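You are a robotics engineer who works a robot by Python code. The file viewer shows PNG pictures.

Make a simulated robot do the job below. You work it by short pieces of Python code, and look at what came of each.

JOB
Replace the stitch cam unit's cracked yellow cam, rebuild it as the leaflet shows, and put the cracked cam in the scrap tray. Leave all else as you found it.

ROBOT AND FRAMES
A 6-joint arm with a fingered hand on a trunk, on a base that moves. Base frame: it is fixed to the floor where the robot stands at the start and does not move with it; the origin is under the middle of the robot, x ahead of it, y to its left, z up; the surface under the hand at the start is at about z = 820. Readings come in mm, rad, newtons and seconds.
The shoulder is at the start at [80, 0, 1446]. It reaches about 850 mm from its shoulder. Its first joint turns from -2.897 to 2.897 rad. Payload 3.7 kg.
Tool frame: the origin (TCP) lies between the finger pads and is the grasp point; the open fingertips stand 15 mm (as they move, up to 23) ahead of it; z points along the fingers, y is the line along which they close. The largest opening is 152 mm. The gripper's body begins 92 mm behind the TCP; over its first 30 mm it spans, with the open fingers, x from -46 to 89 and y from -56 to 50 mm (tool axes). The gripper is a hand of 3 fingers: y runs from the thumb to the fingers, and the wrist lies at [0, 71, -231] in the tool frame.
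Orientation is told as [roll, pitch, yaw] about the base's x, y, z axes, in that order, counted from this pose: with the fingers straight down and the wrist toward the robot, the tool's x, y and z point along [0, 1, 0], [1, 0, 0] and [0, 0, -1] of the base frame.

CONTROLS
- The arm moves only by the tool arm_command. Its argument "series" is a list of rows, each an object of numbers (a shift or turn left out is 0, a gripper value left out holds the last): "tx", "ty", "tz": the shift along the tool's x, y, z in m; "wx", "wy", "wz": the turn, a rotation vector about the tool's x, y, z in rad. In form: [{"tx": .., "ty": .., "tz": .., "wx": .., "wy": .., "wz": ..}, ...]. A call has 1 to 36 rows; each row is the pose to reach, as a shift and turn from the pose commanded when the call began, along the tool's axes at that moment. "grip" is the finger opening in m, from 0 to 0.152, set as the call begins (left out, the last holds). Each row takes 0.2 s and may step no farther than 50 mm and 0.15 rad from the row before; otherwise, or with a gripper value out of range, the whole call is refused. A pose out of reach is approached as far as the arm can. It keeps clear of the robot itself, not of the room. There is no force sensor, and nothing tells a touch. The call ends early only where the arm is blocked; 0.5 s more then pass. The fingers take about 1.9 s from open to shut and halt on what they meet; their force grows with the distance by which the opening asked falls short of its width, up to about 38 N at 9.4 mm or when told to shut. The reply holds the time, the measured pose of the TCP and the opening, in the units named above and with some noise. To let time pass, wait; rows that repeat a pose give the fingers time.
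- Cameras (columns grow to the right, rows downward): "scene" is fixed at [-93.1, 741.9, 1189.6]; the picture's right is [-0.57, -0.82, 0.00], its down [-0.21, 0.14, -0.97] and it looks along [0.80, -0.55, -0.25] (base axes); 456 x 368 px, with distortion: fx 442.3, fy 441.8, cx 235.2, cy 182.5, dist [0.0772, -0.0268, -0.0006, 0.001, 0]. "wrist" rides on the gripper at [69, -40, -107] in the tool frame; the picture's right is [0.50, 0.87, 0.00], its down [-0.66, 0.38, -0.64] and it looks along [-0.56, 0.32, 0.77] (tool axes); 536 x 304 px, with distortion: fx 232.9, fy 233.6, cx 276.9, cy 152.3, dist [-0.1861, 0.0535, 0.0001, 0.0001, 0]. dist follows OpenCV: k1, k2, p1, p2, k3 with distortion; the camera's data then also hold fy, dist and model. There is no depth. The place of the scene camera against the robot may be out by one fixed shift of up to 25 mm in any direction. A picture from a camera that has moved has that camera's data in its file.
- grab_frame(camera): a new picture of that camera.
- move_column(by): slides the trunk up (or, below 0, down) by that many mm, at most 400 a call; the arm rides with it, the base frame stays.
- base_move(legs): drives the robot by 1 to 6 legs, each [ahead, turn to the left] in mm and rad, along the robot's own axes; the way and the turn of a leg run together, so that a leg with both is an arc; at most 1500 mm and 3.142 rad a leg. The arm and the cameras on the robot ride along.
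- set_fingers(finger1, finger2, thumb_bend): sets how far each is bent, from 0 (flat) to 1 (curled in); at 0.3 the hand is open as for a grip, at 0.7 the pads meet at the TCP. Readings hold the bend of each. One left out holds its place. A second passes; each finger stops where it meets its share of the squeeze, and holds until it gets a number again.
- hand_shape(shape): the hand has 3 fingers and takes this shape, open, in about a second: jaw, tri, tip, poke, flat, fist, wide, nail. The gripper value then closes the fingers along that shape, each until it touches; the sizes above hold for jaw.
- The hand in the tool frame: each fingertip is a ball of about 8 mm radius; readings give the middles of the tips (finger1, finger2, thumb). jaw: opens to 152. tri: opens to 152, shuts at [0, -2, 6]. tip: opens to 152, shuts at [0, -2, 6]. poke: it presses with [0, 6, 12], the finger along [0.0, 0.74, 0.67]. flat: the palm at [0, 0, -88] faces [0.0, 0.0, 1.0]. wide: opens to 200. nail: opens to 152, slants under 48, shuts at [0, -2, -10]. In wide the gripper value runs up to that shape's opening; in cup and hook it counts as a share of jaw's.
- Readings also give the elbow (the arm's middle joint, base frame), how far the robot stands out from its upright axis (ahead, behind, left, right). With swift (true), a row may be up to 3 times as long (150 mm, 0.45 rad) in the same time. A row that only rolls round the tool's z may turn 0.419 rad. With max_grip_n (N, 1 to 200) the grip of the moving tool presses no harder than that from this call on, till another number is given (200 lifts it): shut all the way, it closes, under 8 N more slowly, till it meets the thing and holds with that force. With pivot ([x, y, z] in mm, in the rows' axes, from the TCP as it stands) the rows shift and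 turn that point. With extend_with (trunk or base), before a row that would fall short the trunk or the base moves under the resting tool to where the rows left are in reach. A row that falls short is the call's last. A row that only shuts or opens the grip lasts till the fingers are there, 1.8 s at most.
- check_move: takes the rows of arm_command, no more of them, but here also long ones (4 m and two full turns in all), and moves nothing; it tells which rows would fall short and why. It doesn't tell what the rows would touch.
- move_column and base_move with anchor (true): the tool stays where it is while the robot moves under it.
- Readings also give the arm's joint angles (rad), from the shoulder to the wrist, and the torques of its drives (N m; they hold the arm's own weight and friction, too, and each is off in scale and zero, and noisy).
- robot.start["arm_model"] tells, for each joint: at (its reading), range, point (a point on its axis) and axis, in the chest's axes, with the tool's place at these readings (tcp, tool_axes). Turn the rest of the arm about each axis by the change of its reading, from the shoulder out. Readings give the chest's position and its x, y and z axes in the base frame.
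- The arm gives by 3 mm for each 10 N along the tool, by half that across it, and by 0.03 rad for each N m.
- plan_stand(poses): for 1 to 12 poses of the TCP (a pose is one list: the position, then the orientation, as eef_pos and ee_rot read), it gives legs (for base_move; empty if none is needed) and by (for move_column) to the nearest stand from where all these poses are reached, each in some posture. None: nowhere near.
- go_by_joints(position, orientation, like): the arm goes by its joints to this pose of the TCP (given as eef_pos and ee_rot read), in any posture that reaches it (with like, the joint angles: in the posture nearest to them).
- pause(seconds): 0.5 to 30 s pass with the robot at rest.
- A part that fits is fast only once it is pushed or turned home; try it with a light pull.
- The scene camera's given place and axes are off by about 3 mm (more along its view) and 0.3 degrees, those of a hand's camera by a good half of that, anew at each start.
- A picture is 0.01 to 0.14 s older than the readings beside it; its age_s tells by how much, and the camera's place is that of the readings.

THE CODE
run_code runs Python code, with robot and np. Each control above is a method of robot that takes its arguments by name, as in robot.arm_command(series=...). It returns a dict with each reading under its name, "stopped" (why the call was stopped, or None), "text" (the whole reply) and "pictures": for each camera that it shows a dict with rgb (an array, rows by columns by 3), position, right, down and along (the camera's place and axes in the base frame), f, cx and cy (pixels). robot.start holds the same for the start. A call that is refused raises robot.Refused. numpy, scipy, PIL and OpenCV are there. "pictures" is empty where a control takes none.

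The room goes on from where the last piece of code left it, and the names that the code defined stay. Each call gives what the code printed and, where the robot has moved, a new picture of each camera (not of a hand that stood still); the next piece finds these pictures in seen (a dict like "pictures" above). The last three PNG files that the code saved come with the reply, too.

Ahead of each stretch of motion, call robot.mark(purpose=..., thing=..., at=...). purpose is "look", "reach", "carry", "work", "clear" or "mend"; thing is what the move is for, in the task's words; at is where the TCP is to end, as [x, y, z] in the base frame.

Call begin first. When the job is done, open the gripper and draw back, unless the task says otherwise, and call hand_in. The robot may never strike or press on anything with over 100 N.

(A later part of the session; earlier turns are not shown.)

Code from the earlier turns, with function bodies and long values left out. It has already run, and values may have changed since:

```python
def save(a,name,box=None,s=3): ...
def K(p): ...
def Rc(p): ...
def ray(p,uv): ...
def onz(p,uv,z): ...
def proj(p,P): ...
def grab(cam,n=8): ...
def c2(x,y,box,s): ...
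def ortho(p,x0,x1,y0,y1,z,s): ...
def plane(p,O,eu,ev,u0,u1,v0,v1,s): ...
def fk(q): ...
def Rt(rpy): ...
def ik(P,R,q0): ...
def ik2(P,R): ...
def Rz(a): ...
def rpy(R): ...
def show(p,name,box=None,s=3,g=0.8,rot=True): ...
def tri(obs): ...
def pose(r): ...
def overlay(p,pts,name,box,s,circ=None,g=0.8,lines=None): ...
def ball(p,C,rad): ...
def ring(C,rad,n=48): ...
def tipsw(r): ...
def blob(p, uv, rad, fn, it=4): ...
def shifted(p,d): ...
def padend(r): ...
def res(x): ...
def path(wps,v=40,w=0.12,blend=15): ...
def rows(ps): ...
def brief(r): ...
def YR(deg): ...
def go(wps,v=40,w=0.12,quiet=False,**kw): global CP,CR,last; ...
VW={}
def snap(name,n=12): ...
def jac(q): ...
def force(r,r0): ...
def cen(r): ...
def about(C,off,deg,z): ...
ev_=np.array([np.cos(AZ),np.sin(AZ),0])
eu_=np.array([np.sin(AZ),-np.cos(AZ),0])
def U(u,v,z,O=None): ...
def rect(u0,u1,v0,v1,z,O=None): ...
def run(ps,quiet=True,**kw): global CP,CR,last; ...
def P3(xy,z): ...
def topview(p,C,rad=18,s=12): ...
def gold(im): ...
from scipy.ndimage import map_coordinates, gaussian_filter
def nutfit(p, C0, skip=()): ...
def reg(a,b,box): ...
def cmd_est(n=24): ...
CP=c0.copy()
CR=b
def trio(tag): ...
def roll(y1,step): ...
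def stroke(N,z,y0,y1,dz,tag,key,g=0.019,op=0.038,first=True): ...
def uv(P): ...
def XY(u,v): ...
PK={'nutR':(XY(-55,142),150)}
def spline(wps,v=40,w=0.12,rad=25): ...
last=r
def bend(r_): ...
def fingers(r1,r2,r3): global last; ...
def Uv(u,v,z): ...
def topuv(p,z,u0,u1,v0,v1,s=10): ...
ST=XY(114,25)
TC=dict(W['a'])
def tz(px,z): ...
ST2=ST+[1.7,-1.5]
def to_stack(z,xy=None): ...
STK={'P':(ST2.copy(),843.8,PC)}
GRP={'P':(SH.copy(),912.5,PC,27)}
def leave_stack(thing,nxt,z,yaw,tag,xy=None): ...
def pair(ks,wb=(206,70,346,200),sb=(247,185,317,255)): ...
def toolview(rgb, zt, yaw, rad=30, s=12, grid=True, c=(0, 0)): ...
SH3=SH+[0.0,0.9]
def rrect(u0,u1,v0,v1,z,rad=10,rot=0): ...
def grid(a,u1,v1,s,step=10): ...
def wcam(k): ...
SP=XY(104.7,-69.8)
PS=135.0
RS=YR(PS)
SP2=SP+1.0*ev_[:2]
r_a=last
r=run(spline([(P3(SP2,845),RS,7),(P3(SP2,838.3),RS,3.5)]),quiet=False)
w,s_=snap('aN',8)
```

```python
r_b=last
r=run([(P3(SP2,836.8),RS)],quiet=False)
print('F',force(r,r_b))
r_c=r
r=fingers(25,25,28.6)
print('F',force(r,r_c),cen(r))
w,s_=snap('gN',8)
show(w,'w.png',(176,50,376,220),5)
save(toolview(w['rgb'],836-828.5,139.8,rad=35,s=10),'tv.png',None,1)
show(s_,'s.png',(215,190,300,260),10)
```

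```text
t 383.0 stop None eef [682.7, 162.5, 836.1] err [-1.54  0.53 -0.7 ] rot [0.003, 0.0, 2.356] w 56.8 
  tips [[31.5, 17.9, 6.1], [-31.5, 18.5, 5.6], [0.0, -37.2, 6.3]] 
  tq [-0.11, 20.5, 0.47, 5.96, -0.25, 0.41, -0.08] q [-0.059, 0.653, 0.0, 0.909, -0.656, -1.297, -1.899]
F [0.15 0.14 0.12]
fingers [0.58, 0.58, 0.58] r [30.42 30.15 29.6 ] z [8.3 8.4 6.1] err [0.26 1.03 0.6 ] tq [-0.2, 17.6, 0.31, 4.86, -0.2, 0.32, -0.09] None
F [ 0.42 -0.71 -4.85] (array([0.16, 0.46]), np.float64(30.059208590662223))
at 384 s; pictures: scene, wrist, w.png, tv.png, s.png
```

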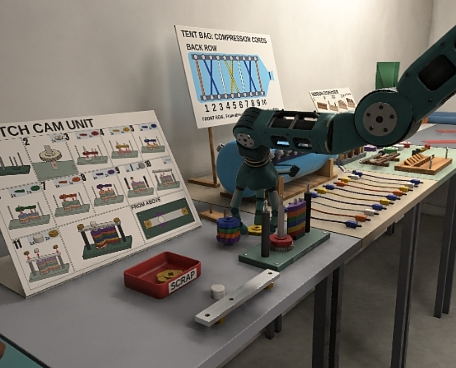

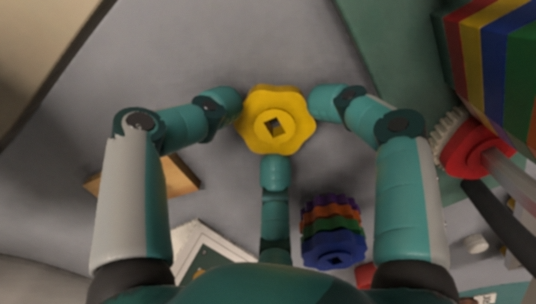

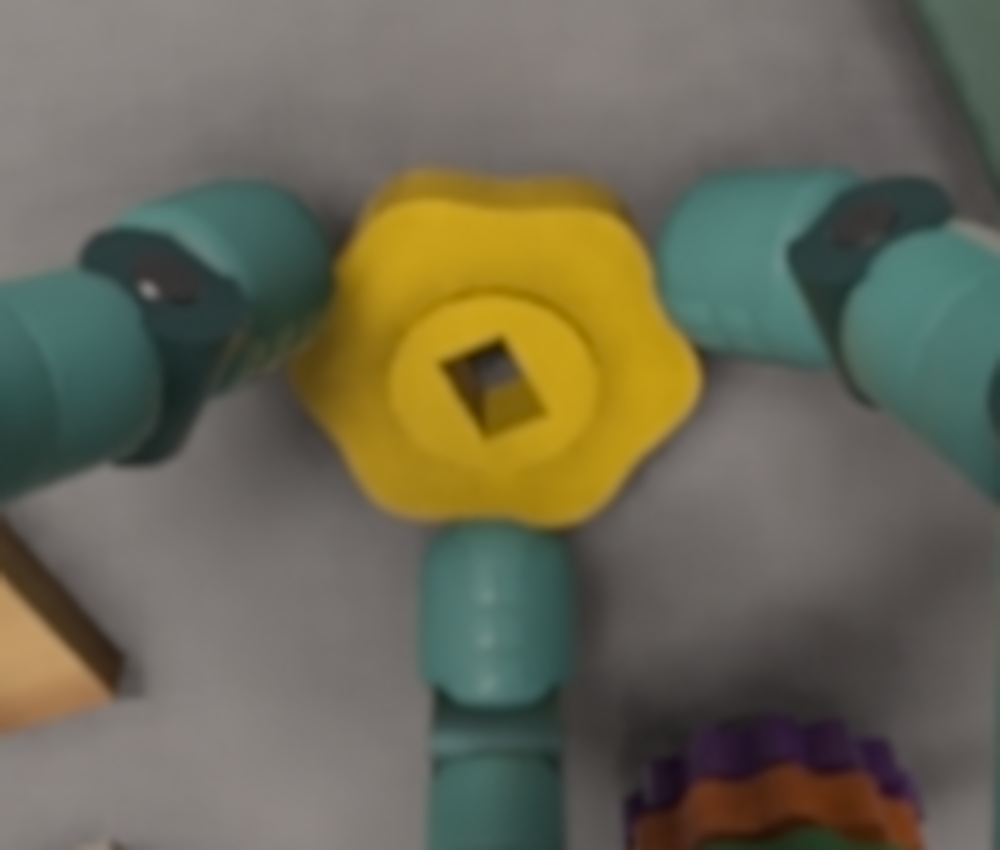

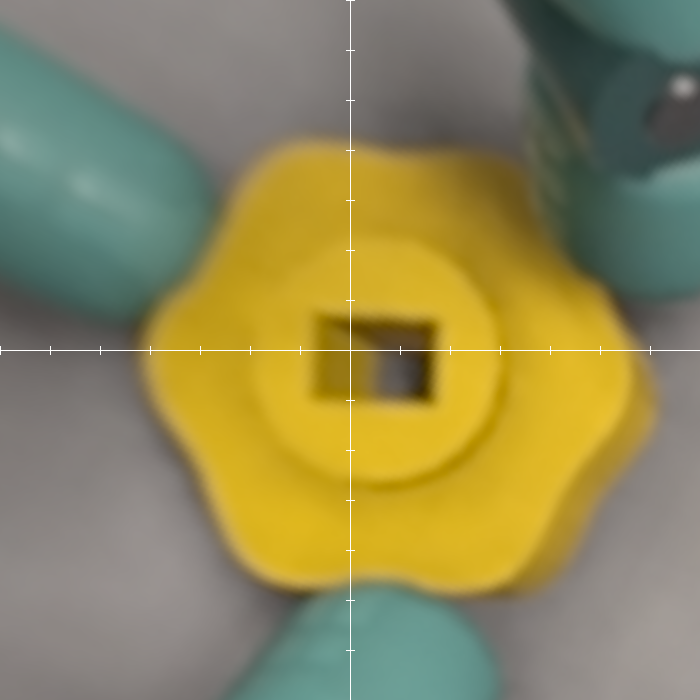

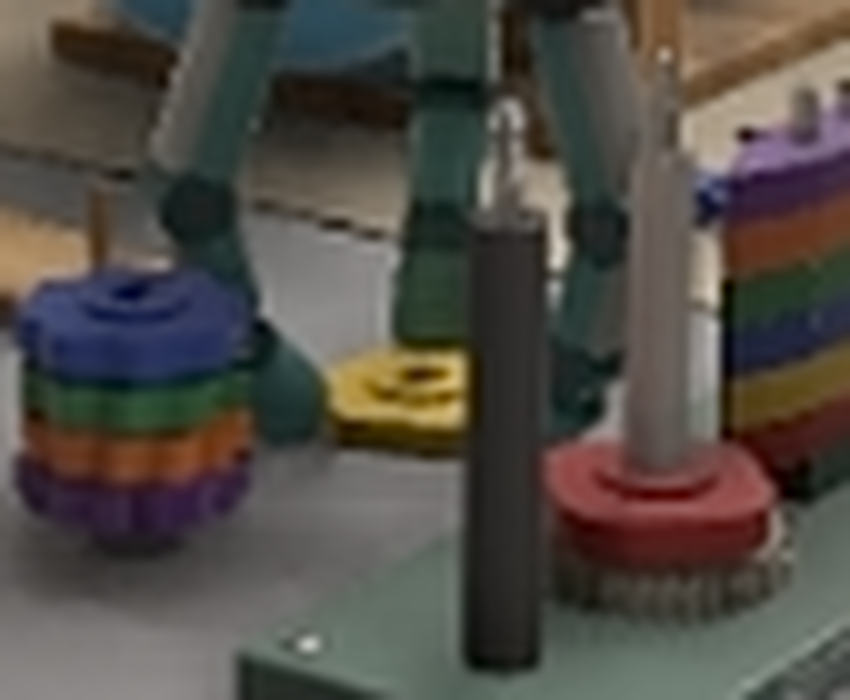

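```python
robot.mark(purpose='carry',thing='new yellow cam',at=P3(SH3,875).tolist())
r=run(spline([(P3(SP2,845),RS,4),(P3(SP2,866),RS,10)]),quiet=False)
print('F',force(r,r_c),cen(r))
w,s_=snap('pN',8)
show(w,'w.png',(176,50,376,220),5)
save(toolview(w['rgb'],8.5,139.8,rad=35,s=10),'tv.png',None,1)
show(s_,'s.png',(215,190,300,260),10)
```

```text
t 385.5 stop None eef [683.0, 162.2, 865.5] err [-1.24  0.23 -0.5 ] rot [0.003, 0.0, 2.356] w 33.2 
  tips [[22.1, 12.7, 5.8], [-21.5, 13.4, 5.5], [0.2, -29.6, 6.1]] 
  tq [-0.4, 20.45, 0.41, 5.44, -0.31, 0.14, -0.15] q [-0.059, 0.637, 0.0, 1.049, -0.639, -1.396, -1.974]
F [-1.09 -0.27  0.4 ] (array([ 0.09, -2.79]), np.float64(26.807952787705606))
at 386 s; pictures: scene, wrist, w.png, tv.png, s.png
```

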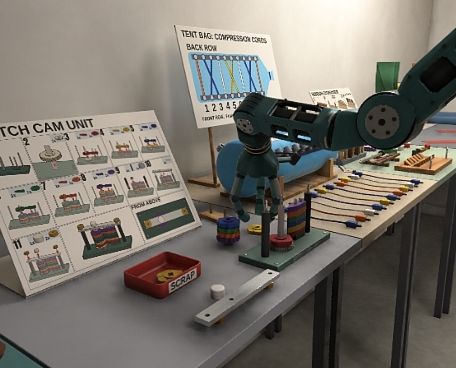

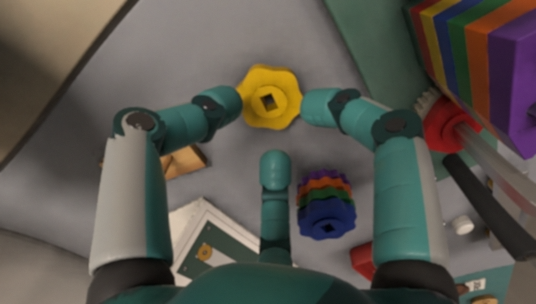

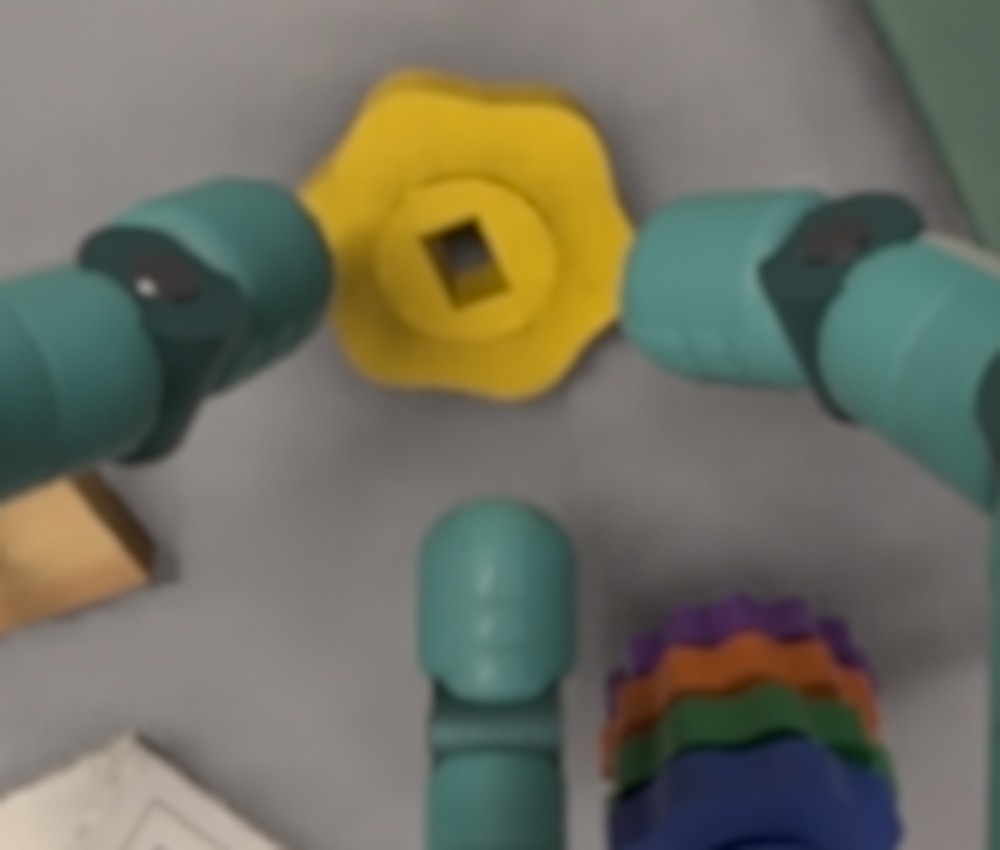

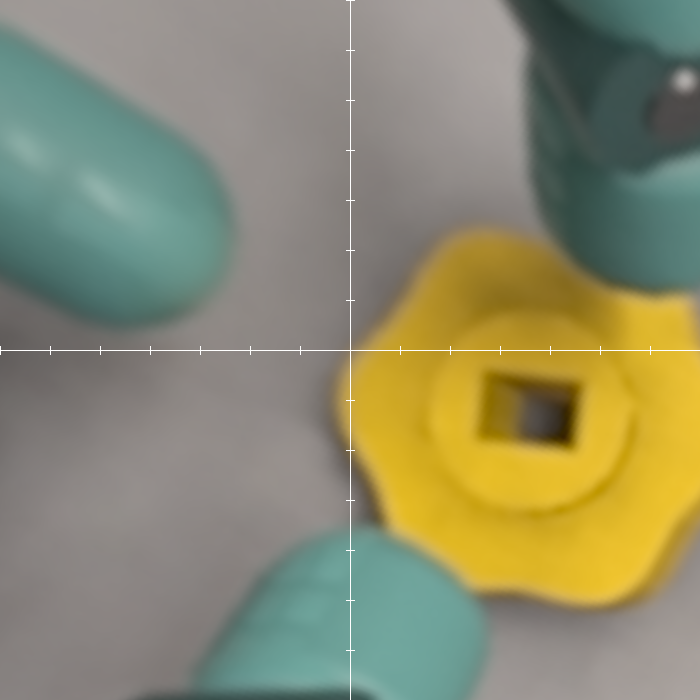

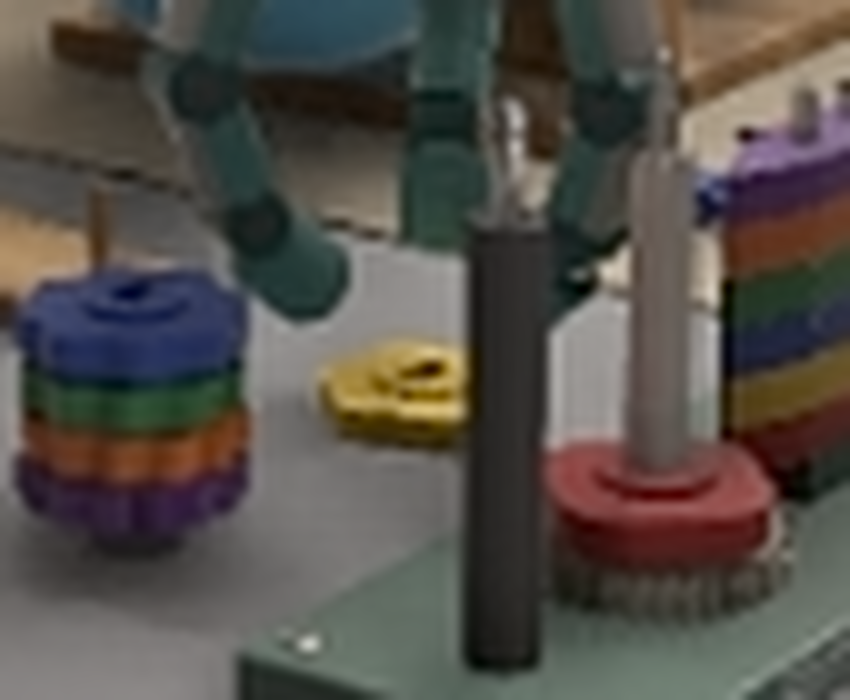

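```python
def holefit(rgb,zt,yaw,c=(0,0),ang=0,rad=12,s=12,L=12.5,W=8.7):
    # fit the rectangle of the hole's top edge in the tool view; returns u,v,angle(ccw seen from above),L,W
    R=YR(yaw)
    def samp(uvs):
        P=(uvs[:,:1]*eu_+uvs[:,1:]*ev_+[0,0,-zt])@R
        q=proj(TC,P)
        return np.stack([map_coordinates(rgb[...,k].astype(float),[q[:,1],q[:,0]],order=3) for k in range(3)],-1)
    def score(x,L=L,W=W):
        a=np.radians(x[2]);eu2=np.array([np.cos(a),np.sin(a)]);ev2=np.array([-np.sin(a),np.cos(a)])
        pts=[];nr=[]
        for t in np.linspace(-.75,.75,9):
            for sg in(1,-1):
                pts.append(x[:2]+sg*W/2*eu2+t*L/2*ev2);nr.append(sg*eu2)
                pts.append(x[:2]+sg*L/2*ev2+t*W/2*eu2);nr.append(sg*ev2)
        pts=np.array(pts);nr=np.array(nr)
        A=samp(pts+0.6*nr);B=samp(pts-0.6*nr)
        return -np.mean(np.sqrt(np.linalg.norm(A-B,axis=1)+1))
    from scipy.optimize import minimize
    best=None
    for du in(-1,0,1):
        for dv in(-1,0,1):
            o=minimize(score,[c[0]+du,c[1]+dv,ang],method='Nelder-Mead',options=dict(initial_simplex=np.array([c[0]+du,c[1]+dv,ang])+np.array([[0,0,0],[.5,0,0],[0,.5,0],[0,0,2]]),xatol=.02,fatol=1e-3))
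            if best is None or o.fun<best.fun: best=o
    return best.x,best.fun
for k,zt in [('hovN',857-828.5),('aN',837.1-828.5),('pN',865.2-828.5)]:
    for c in [(0,0),(0,-4)]:
        print(k,holefit(VW[k]['w']['rgb'],zt,139.8,c=c,ang=-3))
save(toolview(VW['pN']['w']['rgb'],865.2-828.5,135,rad=35,s=10),'tv.png',None,1)
# fingertips in past gripper-value grips
for k in ['gK','pK','upK','gC','pC','gR','gP','pP','gY','pY','gB','pB']:
    rr=VW[k]['r'];print(k,rr['fingertips'],rr['gripper_width'])
```

```text
hovN (array([ 0.12,  1.23, -1.37]), np.float64(-9.430795199550003))
hovN (array([-0.09, -4.49, -1.98]), np.float64(-6.015411903631185))
aN (array([ 0.34, -0.59, -1.95]), np.float64(-9.805664741160019))
aN (array([ 0.34, -0.59, -1.94]), np.float64(-9.805665373425724))
pN (array([ 2.16, -5.38, -6.55]), np.float64(-9.294000850295218))
pN (array([ 2.16, -5.38, -6.55]), np.float64(-9.294000315218302))
gK [[14.2, 8.0, 3.6], [-14.9, 9.5, 4.5], [-0.1, -14.6, 2.6]] 25.2
pK [[14.2, 8.0, 3.6], [-14.9, 9.5, 4.5], [-0.1, -14.6, 2.6]] 24.6
upK [[14.2, 8.0, 3.6], [-14.9, 9.5, 4.5], [-0.1, -14.6, 2.6]] 24.7
gC [[14.6, 7.6, 5.4], [-16.1, 8.6, 5.4], [0.2, -17.4, 5.1]] 21.3
pC [[14.6, 7.6, 5.4], [-16.1, 9.0, 4.5], [0.0, -16.2, 4.7]] 21.5
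gR [[16.0, 8.4, 4.9], [-18.2, 10.2, 5.5], [-0.5, -15.9, 5.7]] 23.8
gP [[26.2, 14.9, 7.5], [-28.3, 16.0, 8.3], [-0.6, -28.0, 7.1]] 35.1
pP [[26.2, 14.9, 7.5], [-28.3, 16.0, 8.3], [-0.3, -28.4, 6.3]] 35.0
gY [[28.6, 16.0, 8.1], [-26.0, 15.7, 7.7], [-0.1, -27.2, 6.2]] 36.5
pY [[28.6, 16.0, 8.1], [-26.5, 15.0, 8.0], [-0.1, -27.2, 6.2]] 36.5
gB [[23.1, 13.0, 7.9], [-19.9, 11.8, 6.0], [0.1, -22.4, 5.9]] 27.6
pB [[23.1, 13.0, 7.9], [-20.5, 10.1, 5.8], [0.1, -22.4, 5.9]] 27.8
at 386 s; pictures: tv.png
```

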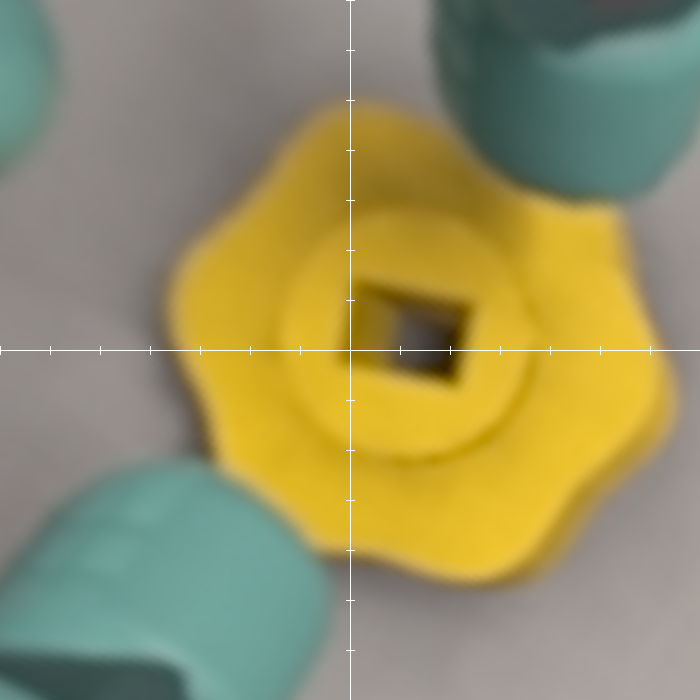

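```python
def rot2(a,deg):
    c,s=np.cos(np.radians(deg)),np.sin(np.radians(deg));return np.array([c*a[0]-s*a[1],s*a[0]+c*a[1]])
d=rot2(np.array([2.16-0.0,-5.38+0.6]),-4.8)
SP3=SP2+d[0]*eu_[:2]+d[1]*ev_[:2];PS=129.5;RS=YR(PS)
robot.mark(purpose='mend',thing='new yellow cam',at=P3(SP3,834).tolist())
r_a=last
r=run(spline([(P3(SP3,852),RS,6),(P3(SP3,840),RS,5),(P3(SP3,833.8),RS,2.5)],w=0.05,rad=6),quiet=False,grip=0.053)
print('F',force(r,r_a),cen(r))
w,s_=snap('aN2',8)
print(holefit(w['rgb'],7.0,139.8))
show(w,'w.png',(176,50,376,220),5)
save(toolview(w['rgb'],7.0,139.8,rad=35,s=10),'tv.png',None,1)
show(s_,'s.png',(215,190,300,260),10)
```

```text
t 387.3 stop None eef [686.9, 158.0, 835.6] err [-0.59  0.14  1.8 ] rot [0.002, 0.001, 2.265] w 53.2 
  tips [[30.4, 18.0, 5.6], [-29.8, 17.5, 6.3], [-0.1, -34.8, 6.2]] 
  tq [-1.03, 18.29, 0.3, 4.2, -0.2, 0.28, 0.0] q [-0.054, 0.689, 0.0, 0.834, -0.677, -1.319, -1.805]
F [ 1.38  0.04 -5.18] (array([0.45, 0.1 ]), np.float64(34.89598424985697))
(array([-0.45,  0.03, -1.47]), np.float64(-9.698178149230483))
at 387 s; pictures: scene, wrist, w.png, tv.png, s.png
```

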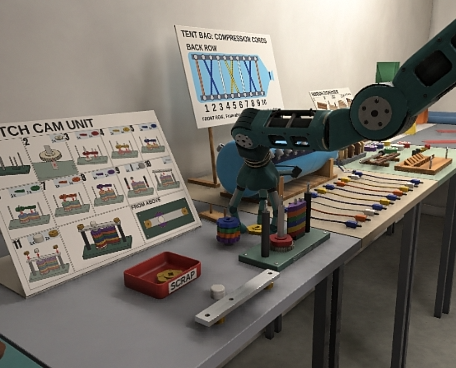

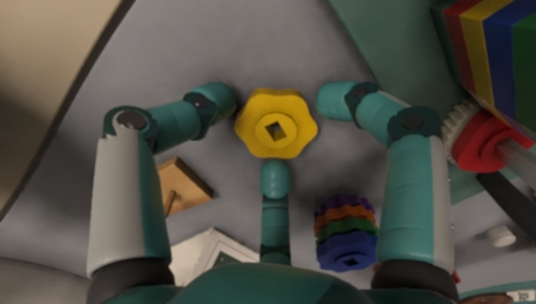

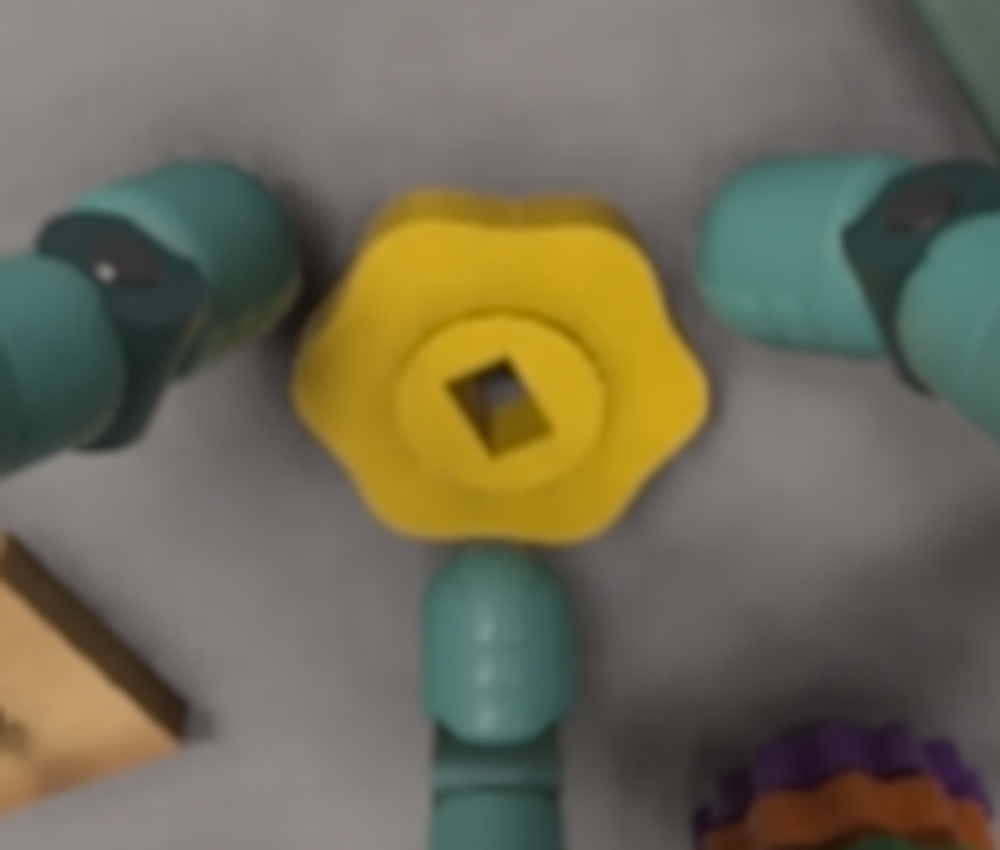

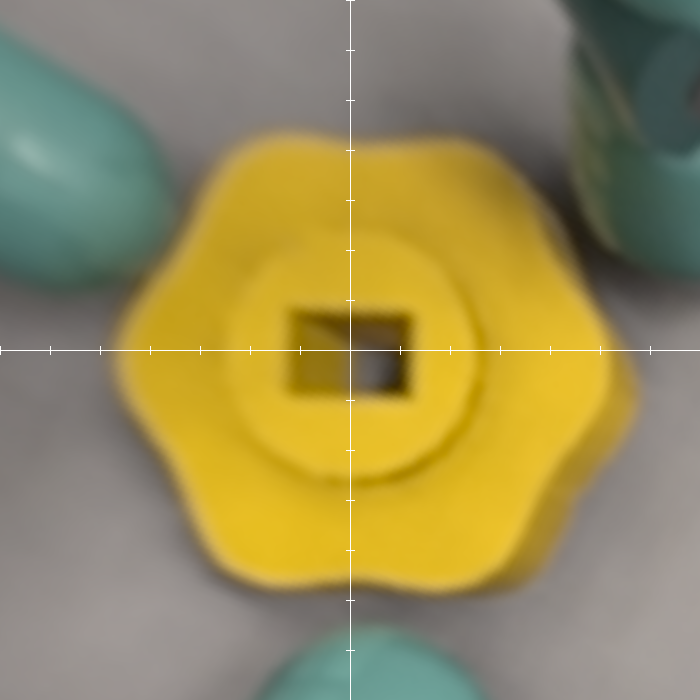

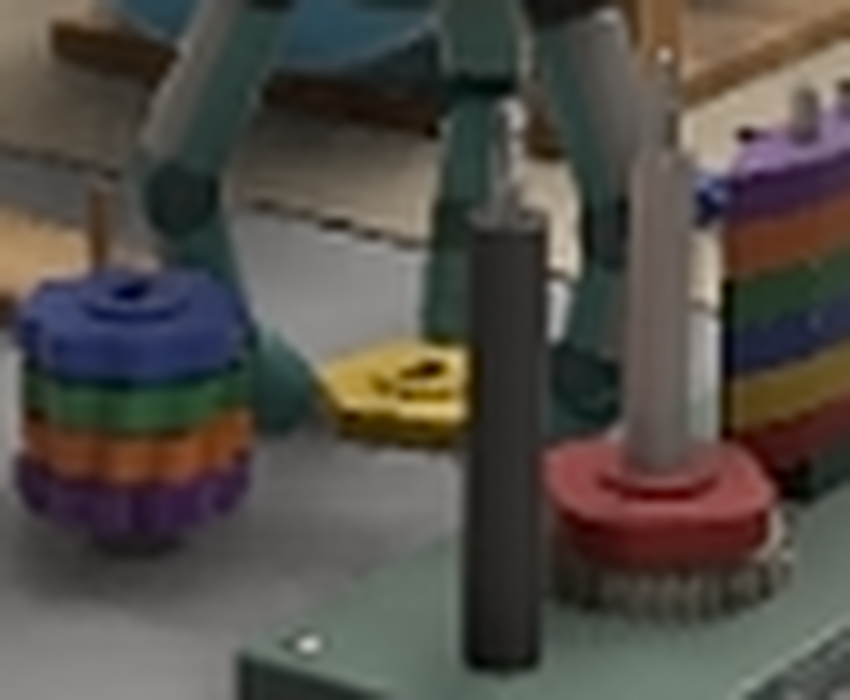

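```python
r_c=last
r=run([(CP,CR)],quiet=False,grip=0.034,max_grip_n=15)
print('F',force(r,r_c),cen(r))
w,s_=snap('gN2',8)
print(holefit(w['rgb'],7.0,139.8))
show(w,'w.png',(176,50,376,220),5)
save(toolview(w['rgb'],7.0,139.8,rad=35,s=10),'tv.png',None,1)
show(s_,'s.png',(215,190,300,260),10)
```

```text
t 388.0 stop None eef [687.2, 157.9, 836.0] err [-0.29  0.04  2.2 ] rot [0.002, 0.003, 2.265] w 43.9 
  tips [[26.6, 16.1, 5.7], [-27.7, 16.3, 5.9], [0.2, -30.0, 6.6]] 
  tq [-0.9, 17.47, 0.67, 3.94, -0.1, 0.23, -0.04] q [-0.054, 0.691, 0.0, 0.833, -0.679, -1.319, -1.805]
F [-0.24 -0.09 -1.13] (array([-0.6 ,  1.08]), np.float64(31.07786604078404))
(array([-1.04, -0.64, -2.09]), np.float64(-9.582069065278953))
at 388 s; pictures: scene, wrist, w.png, tv.png, s.png
```

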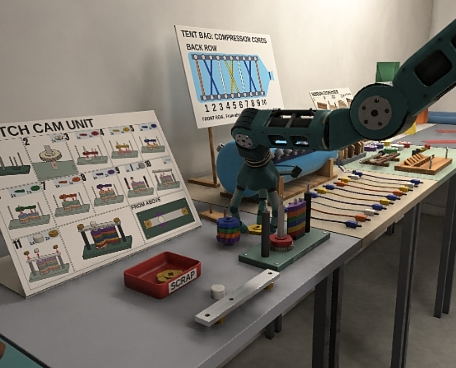

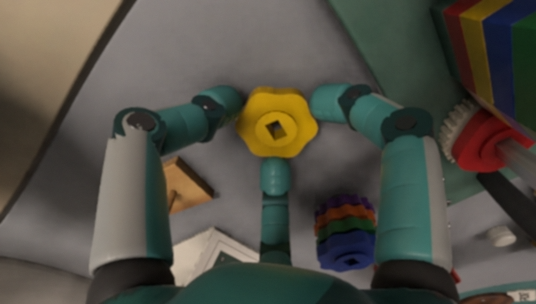

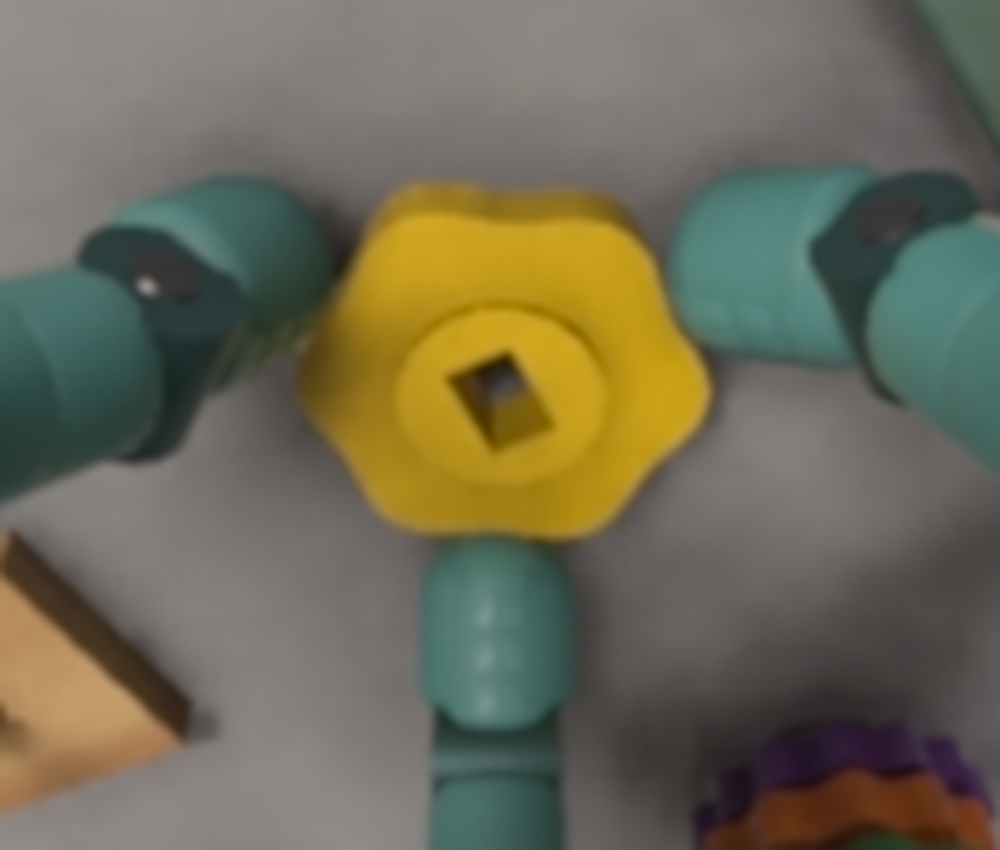

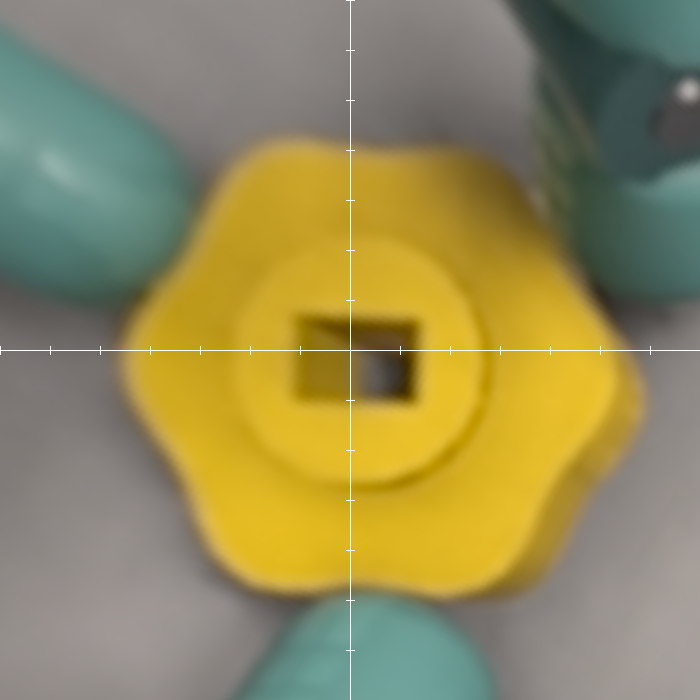

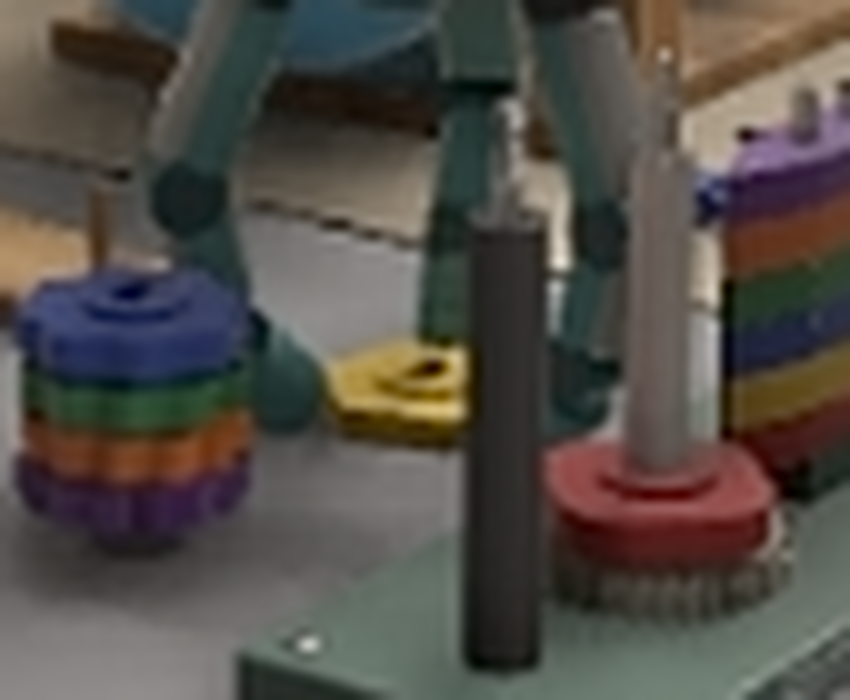

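```python
robot.mark(purpose='carry',thing='new yellow cam',at=P3(SH3,874).tolist())
r=run(spline([(P3(SP3,840),RS,2.5),(P3(SP3,852),RS,6)]),quiet=False)
print('F',force(r,r_c),cen(r))
w,s_=snap('pN2',8)
print(holefit(w['rgb'],7.0,139.8))
show(w,'w.png',(176,50,376,220),5)
save(toolview(w['rgb'],7.0,139.8,rad=35,s=10),'tv.png',None,1)
show(s_,'s.png',(215,190,300,260),10)
```

```text
t 389.4 stop None eef [687.0, 157.5, 851.5] err [-0.49 -0.36 -0.5 ] rot [0.004, 0.001, 2.265] w 45.5 
  tips [[25.5, 15.8, 4.8], [-26.5, 14.5, 5.2], [0.1, -29.3, 5.7]] 
  tq [-0.06, 19.9, 0.2, 6.37, -0.28, 0.15, -0.13] q [-0.052, 0.675, 0.0, 0.925, -0.667, -1.379, -1.855]
F [-1.3  -0.    5.34] (array([-0.12,  0.54]), np.float64(29.83531739753279))
(array([-1.16, -0.65, -2.19]), np.float64(-9.290467447058957))
at 389 s; pictures: scene, wrist, w.png, tv.png, s.png
```

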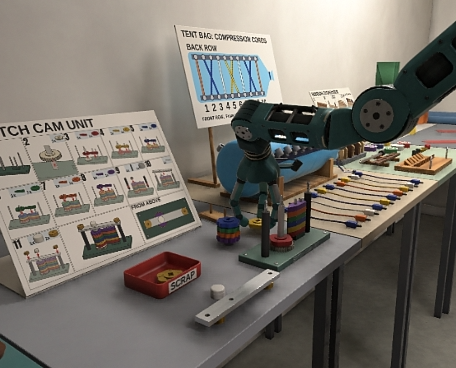

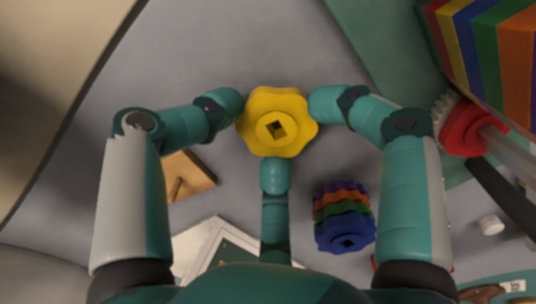

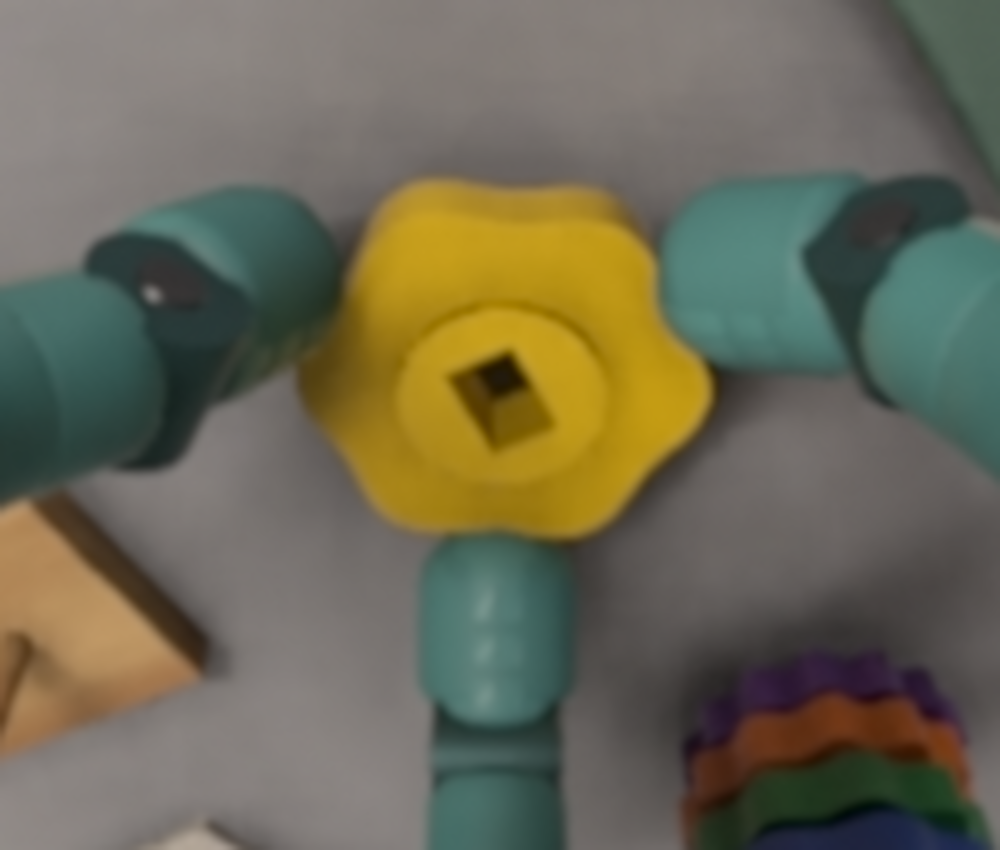

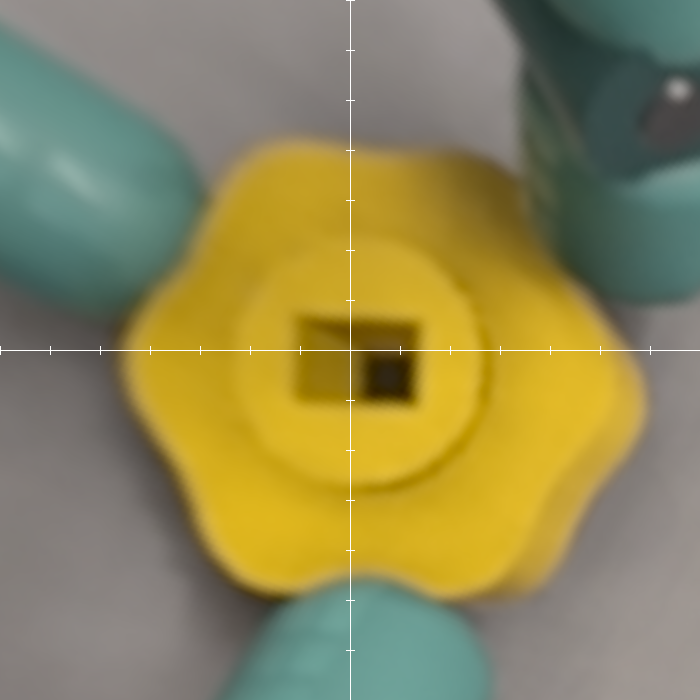

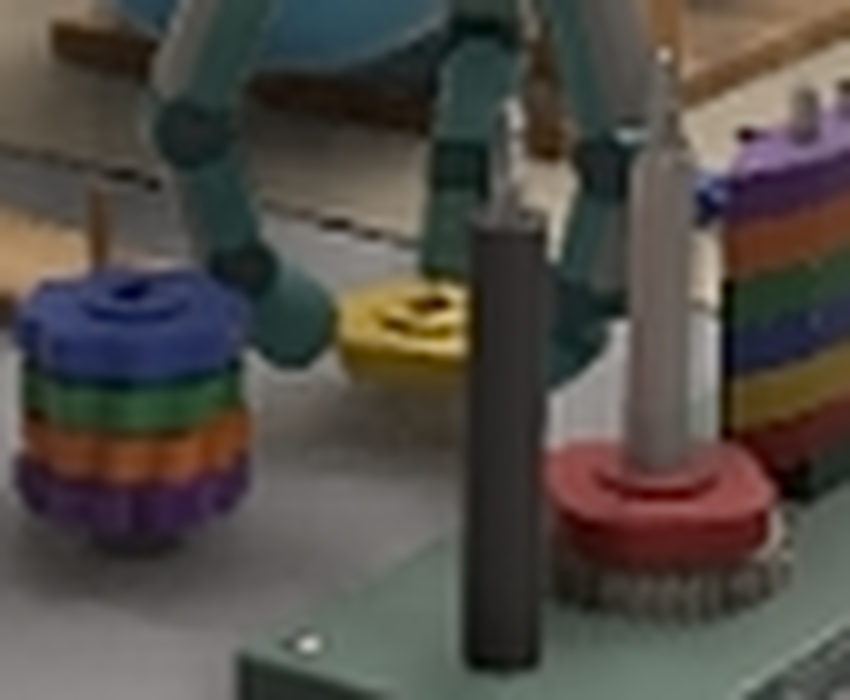

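```python
def circfit(rgb,zt,yaw,c=(0,0),R0=12.5,arc=(0,360)):
    R=YR(yaw)
    def samp(uvs):
        P=(uvs[:,:1]*eu_+uvs[:,1:]*ev_+[0,0,-zt])@R
        q=proj(TC,P)
        return np.stack([map_coordinates(rgb[...,k].astype(float),[q[:,1],q[:,0]],order=3) for k in range(3)],-1)
    a=np.radians(np.linspace(arc[0],arc[1],48));n=np.c_[np.cos(a),np.sin(a)]
    def score(x):
        A=samp(x[:2]+(R0+.6)*n);B=samp(x[:2]+(R0-.6)*n)
        return -np.mean(np.sqrt(np.linalg.norm(A-B,axis=1)+1))
    from scipy.optimize import minimize
    os_=[minimize(score,np.array(c)+[du,dv],method='Nelder-Mead',options=dict(initial_simplex=np.array(c)+[du,dv]+np.array([[0,0],[.5,0],[0,.5]]))) for du in(-1,0,1) for dv in(-1,0,1)]
    o=min(os_,key=lambda o:o.fun);return o.x,o.fun
ims=[]
hubz=dict(P=909,O=898,G=887,U=876,Y=865)
for k in 'POGUY':
    v=VW['a'+k];yaw=np.degrees(rpy(v['CR'])[2])%360
    zt=v['CP'][2]-1.1-hubz[k]
    a=toolview(v['w']['rgb'],zt,yaw,rad=16,s=10)
    v2=VW['up'+k];yaw2=np.degrees(rpy(v2['CR'])[2])%360
    b=toolview(v2['w']['rgb'],2.5,yaw2,rad=16,s=10)
    ims.append(np.vstack([a,b]))
    print(k,'CP',uv(v['CP']),v['CP'][2],round(yaw,1),'zt',zt,'hole',holefit(v['w']['rgb'],zt,yaw,c=(-1.5,0))[0],'| up',uv(v2['CP']),v2['CP'][2],holefit(v2['w']['rgb'],2.5,yaw2,c=(-1.5,0))[0], 'eef',uv(np.array(v['r']['eef_pos'])),np.degrees(v['r']['ee_rot'][2]))
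save(np.hstack(ims),'tv.png',None,1)
```

```text
P CP [0. 0.] 912.5 141.5 zt 2.3999999999999773 hole [  2.76  -0.5  -22.74] | up [0. 0.] 962.0 [-0.84  0.71 -1.05] eef [-1.08 -0.13] 141.6924627358526
O CP [0.38 0.5 ] 902.0 139.8 zt 2.8999999999999773 hole [-1.45  0.48  2.36] | up [0.38 0.5 ] 963.0 [-1.45 -1.36 -0.58] eef [ 0.24 -0.26] 139.62981467338162
G CP [0.29 0.85] 891.0 139.8 zt 2.8999999999999773 hole [-1.72 -0.26 -0.32] | up [0.29 0.85] 963.0 [-2.24  0.29 -0.56] eef [0.25 0.37] 139.62981467338162
U CP [-0.31  0.85] 880.0 139.8 zt 2.8999999999999773 hole [-0.35 -1.96 -0.32] | up [0.29 0.85] 963.0 [-2.76 -0.63 -1.01] eef [-0.34  2.05] 139.62981467338162
Y CP [0.29 0.85] 869.0 139.8 zt 2.8999999999999773 hole [-2.53 -0.99  2.52] | up [0.29 0.85] 963.0 [-4.21  0.83  1.14] eef [1.54 0.14] 139.62981467338162
at 389 s; pictures: tv.png
```

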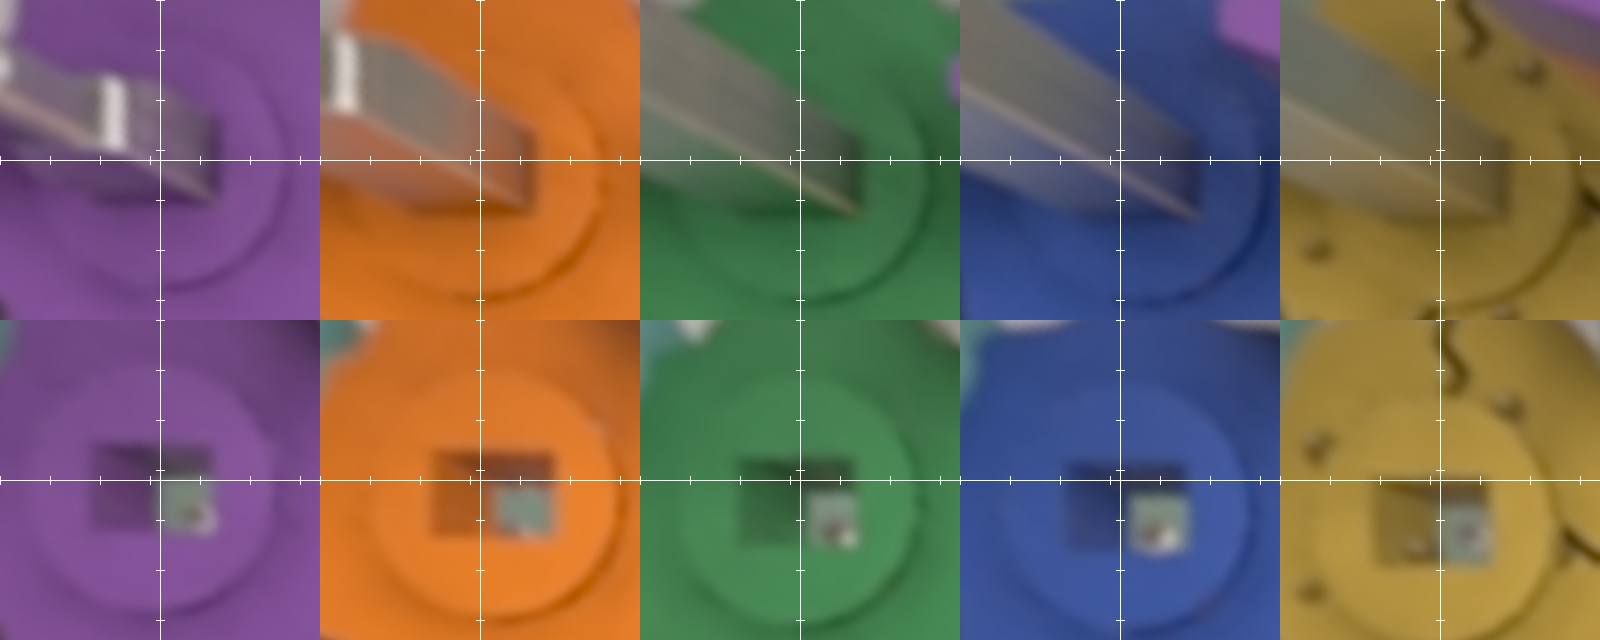

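```python
TN=XY(0.6,0.6);RN=YR(141.5)
robot.mark(purpose='carry',thing='new yellow cam',at=P3(TN,873).tolist())
r=run(spline([(P3(SP3,900),YR(132),22),(P3(XY(75,-48),968),YR(138),30),(P3(XY(14,-6),969),RN,26),(P3(TN,963.5),RN,8)],rad=35),quiet=False)
w,s_=snap('hN',12)
print(holefit(w['rgb'],7.5,141.5))
show(w,'w.png',(176,50,376,220),5)
save(np.hstack([toolview(w['rgb'],z,141.5,rad=16,s=16) for z in (7.5,18.5,962.5-940)]),'tv.png',None,1)
show(s_,'s.png',(247,170,317,255),10)
```

```text
t 391.9 stop None eef [561.9, 194.1, 961.6] err [-1.46 -0.13 -1.9 ] rot [0.001, -0.003, 2.47] w 33.6 
  tips [[22.1, 12.7, 6.1], [-22.6, 12.8, 5.5], [0.1, -25.2, 6.5]] 
  tq [0.61, 15.14, 0.37, 5.18, -0.14, 0.52, -0.08] q [-0.23, 0.407, 0.0, 1.848, -0.679, -1.883, -2.278]
(array([-2.25, -2.5 ,  1.26]), np.float64(-4.106581101071902))
at 392 s; pictures: scene, wrist, w.png, tv.png, s.png
```

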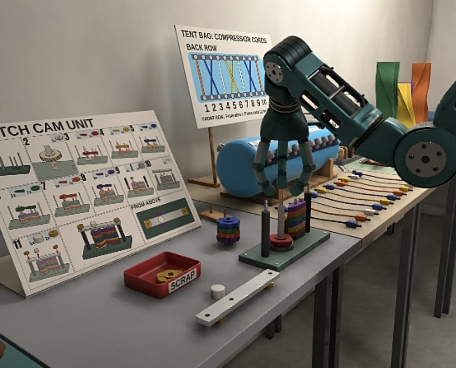

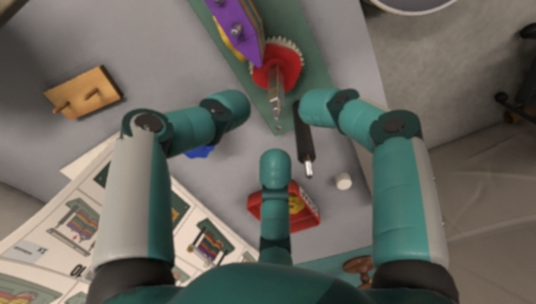

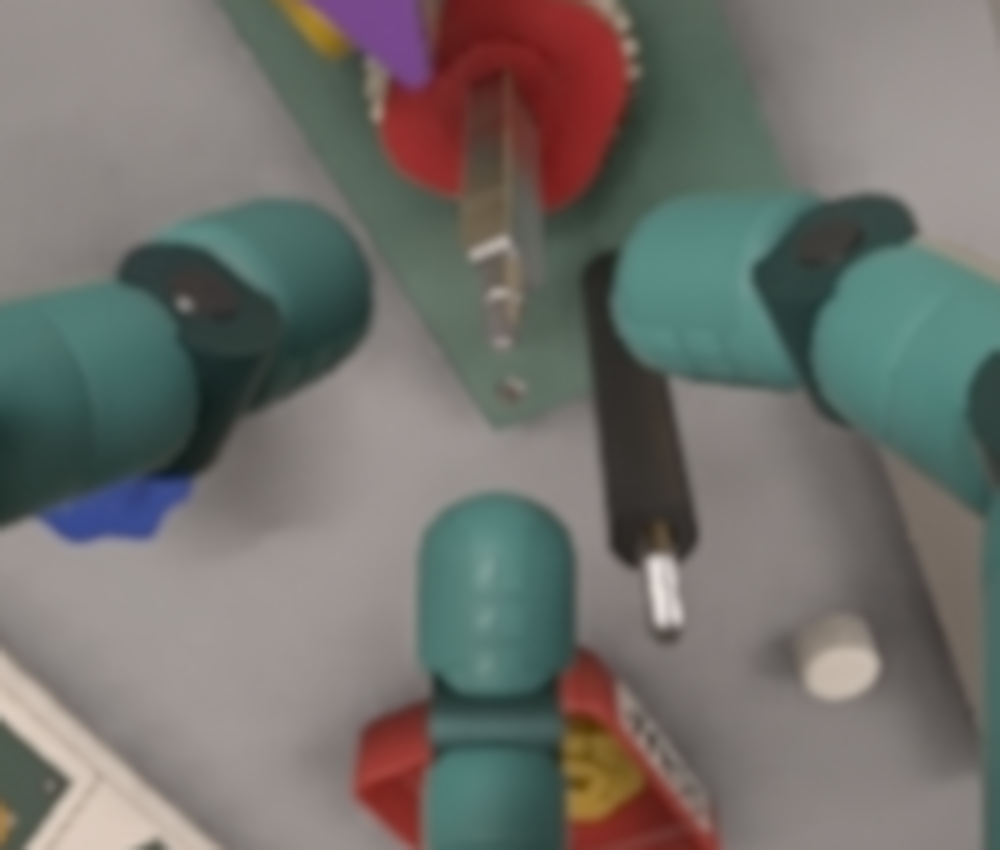

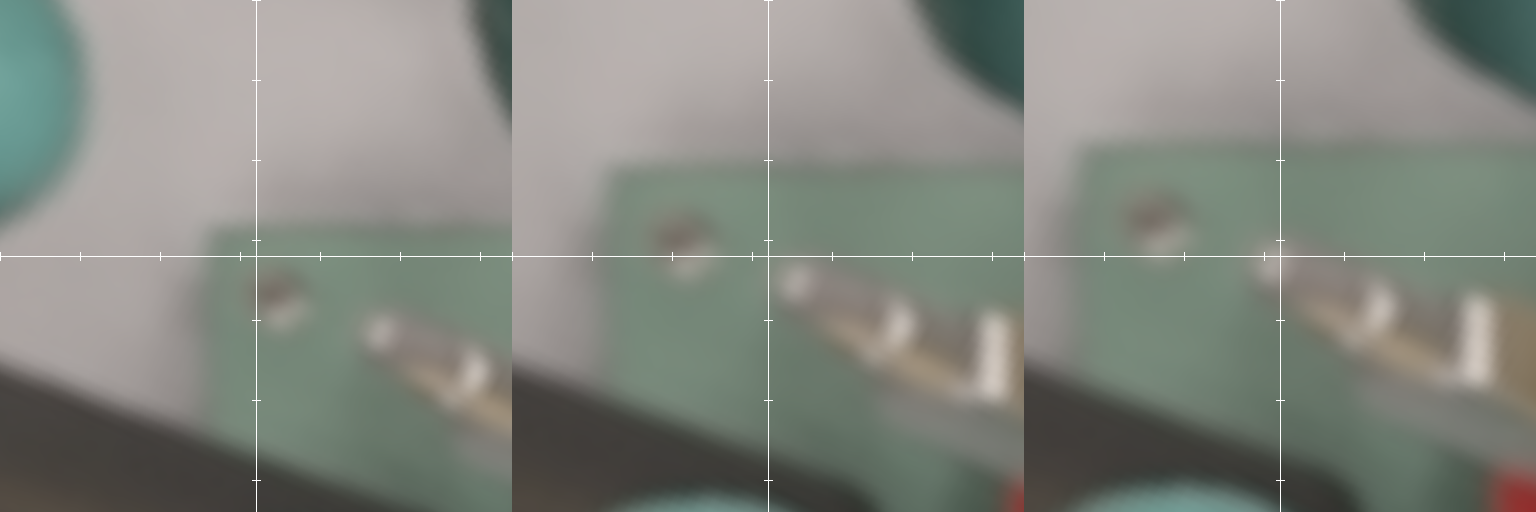

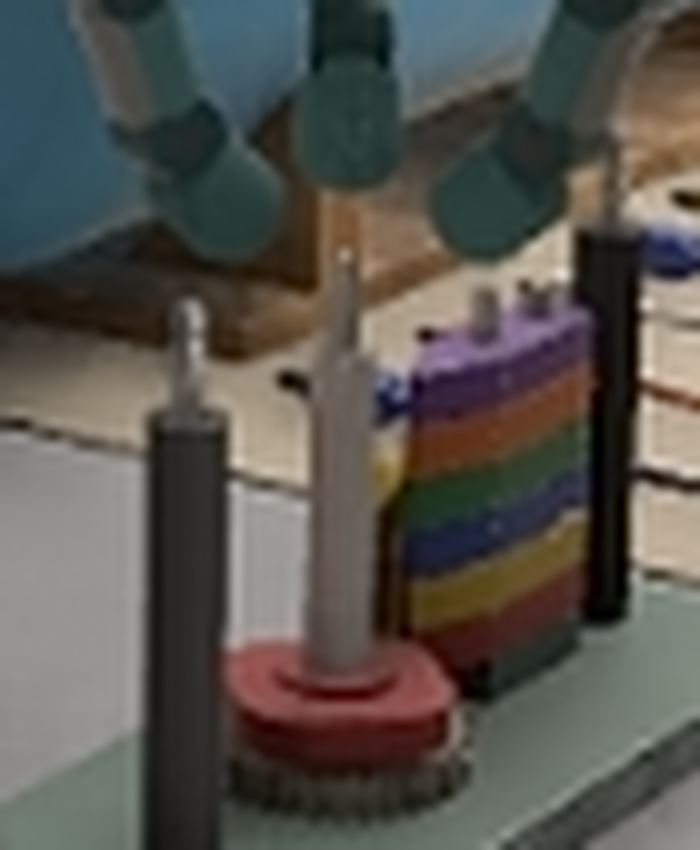

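```python
show(w,'w.png',(170,0,330,120),8)
show(s_,'s.png',(215,180,335,280),10)
show(w,'w2.png',None,2.5)
```

```text
at 392 s; pictures: w.png, s.png, w2.png
```

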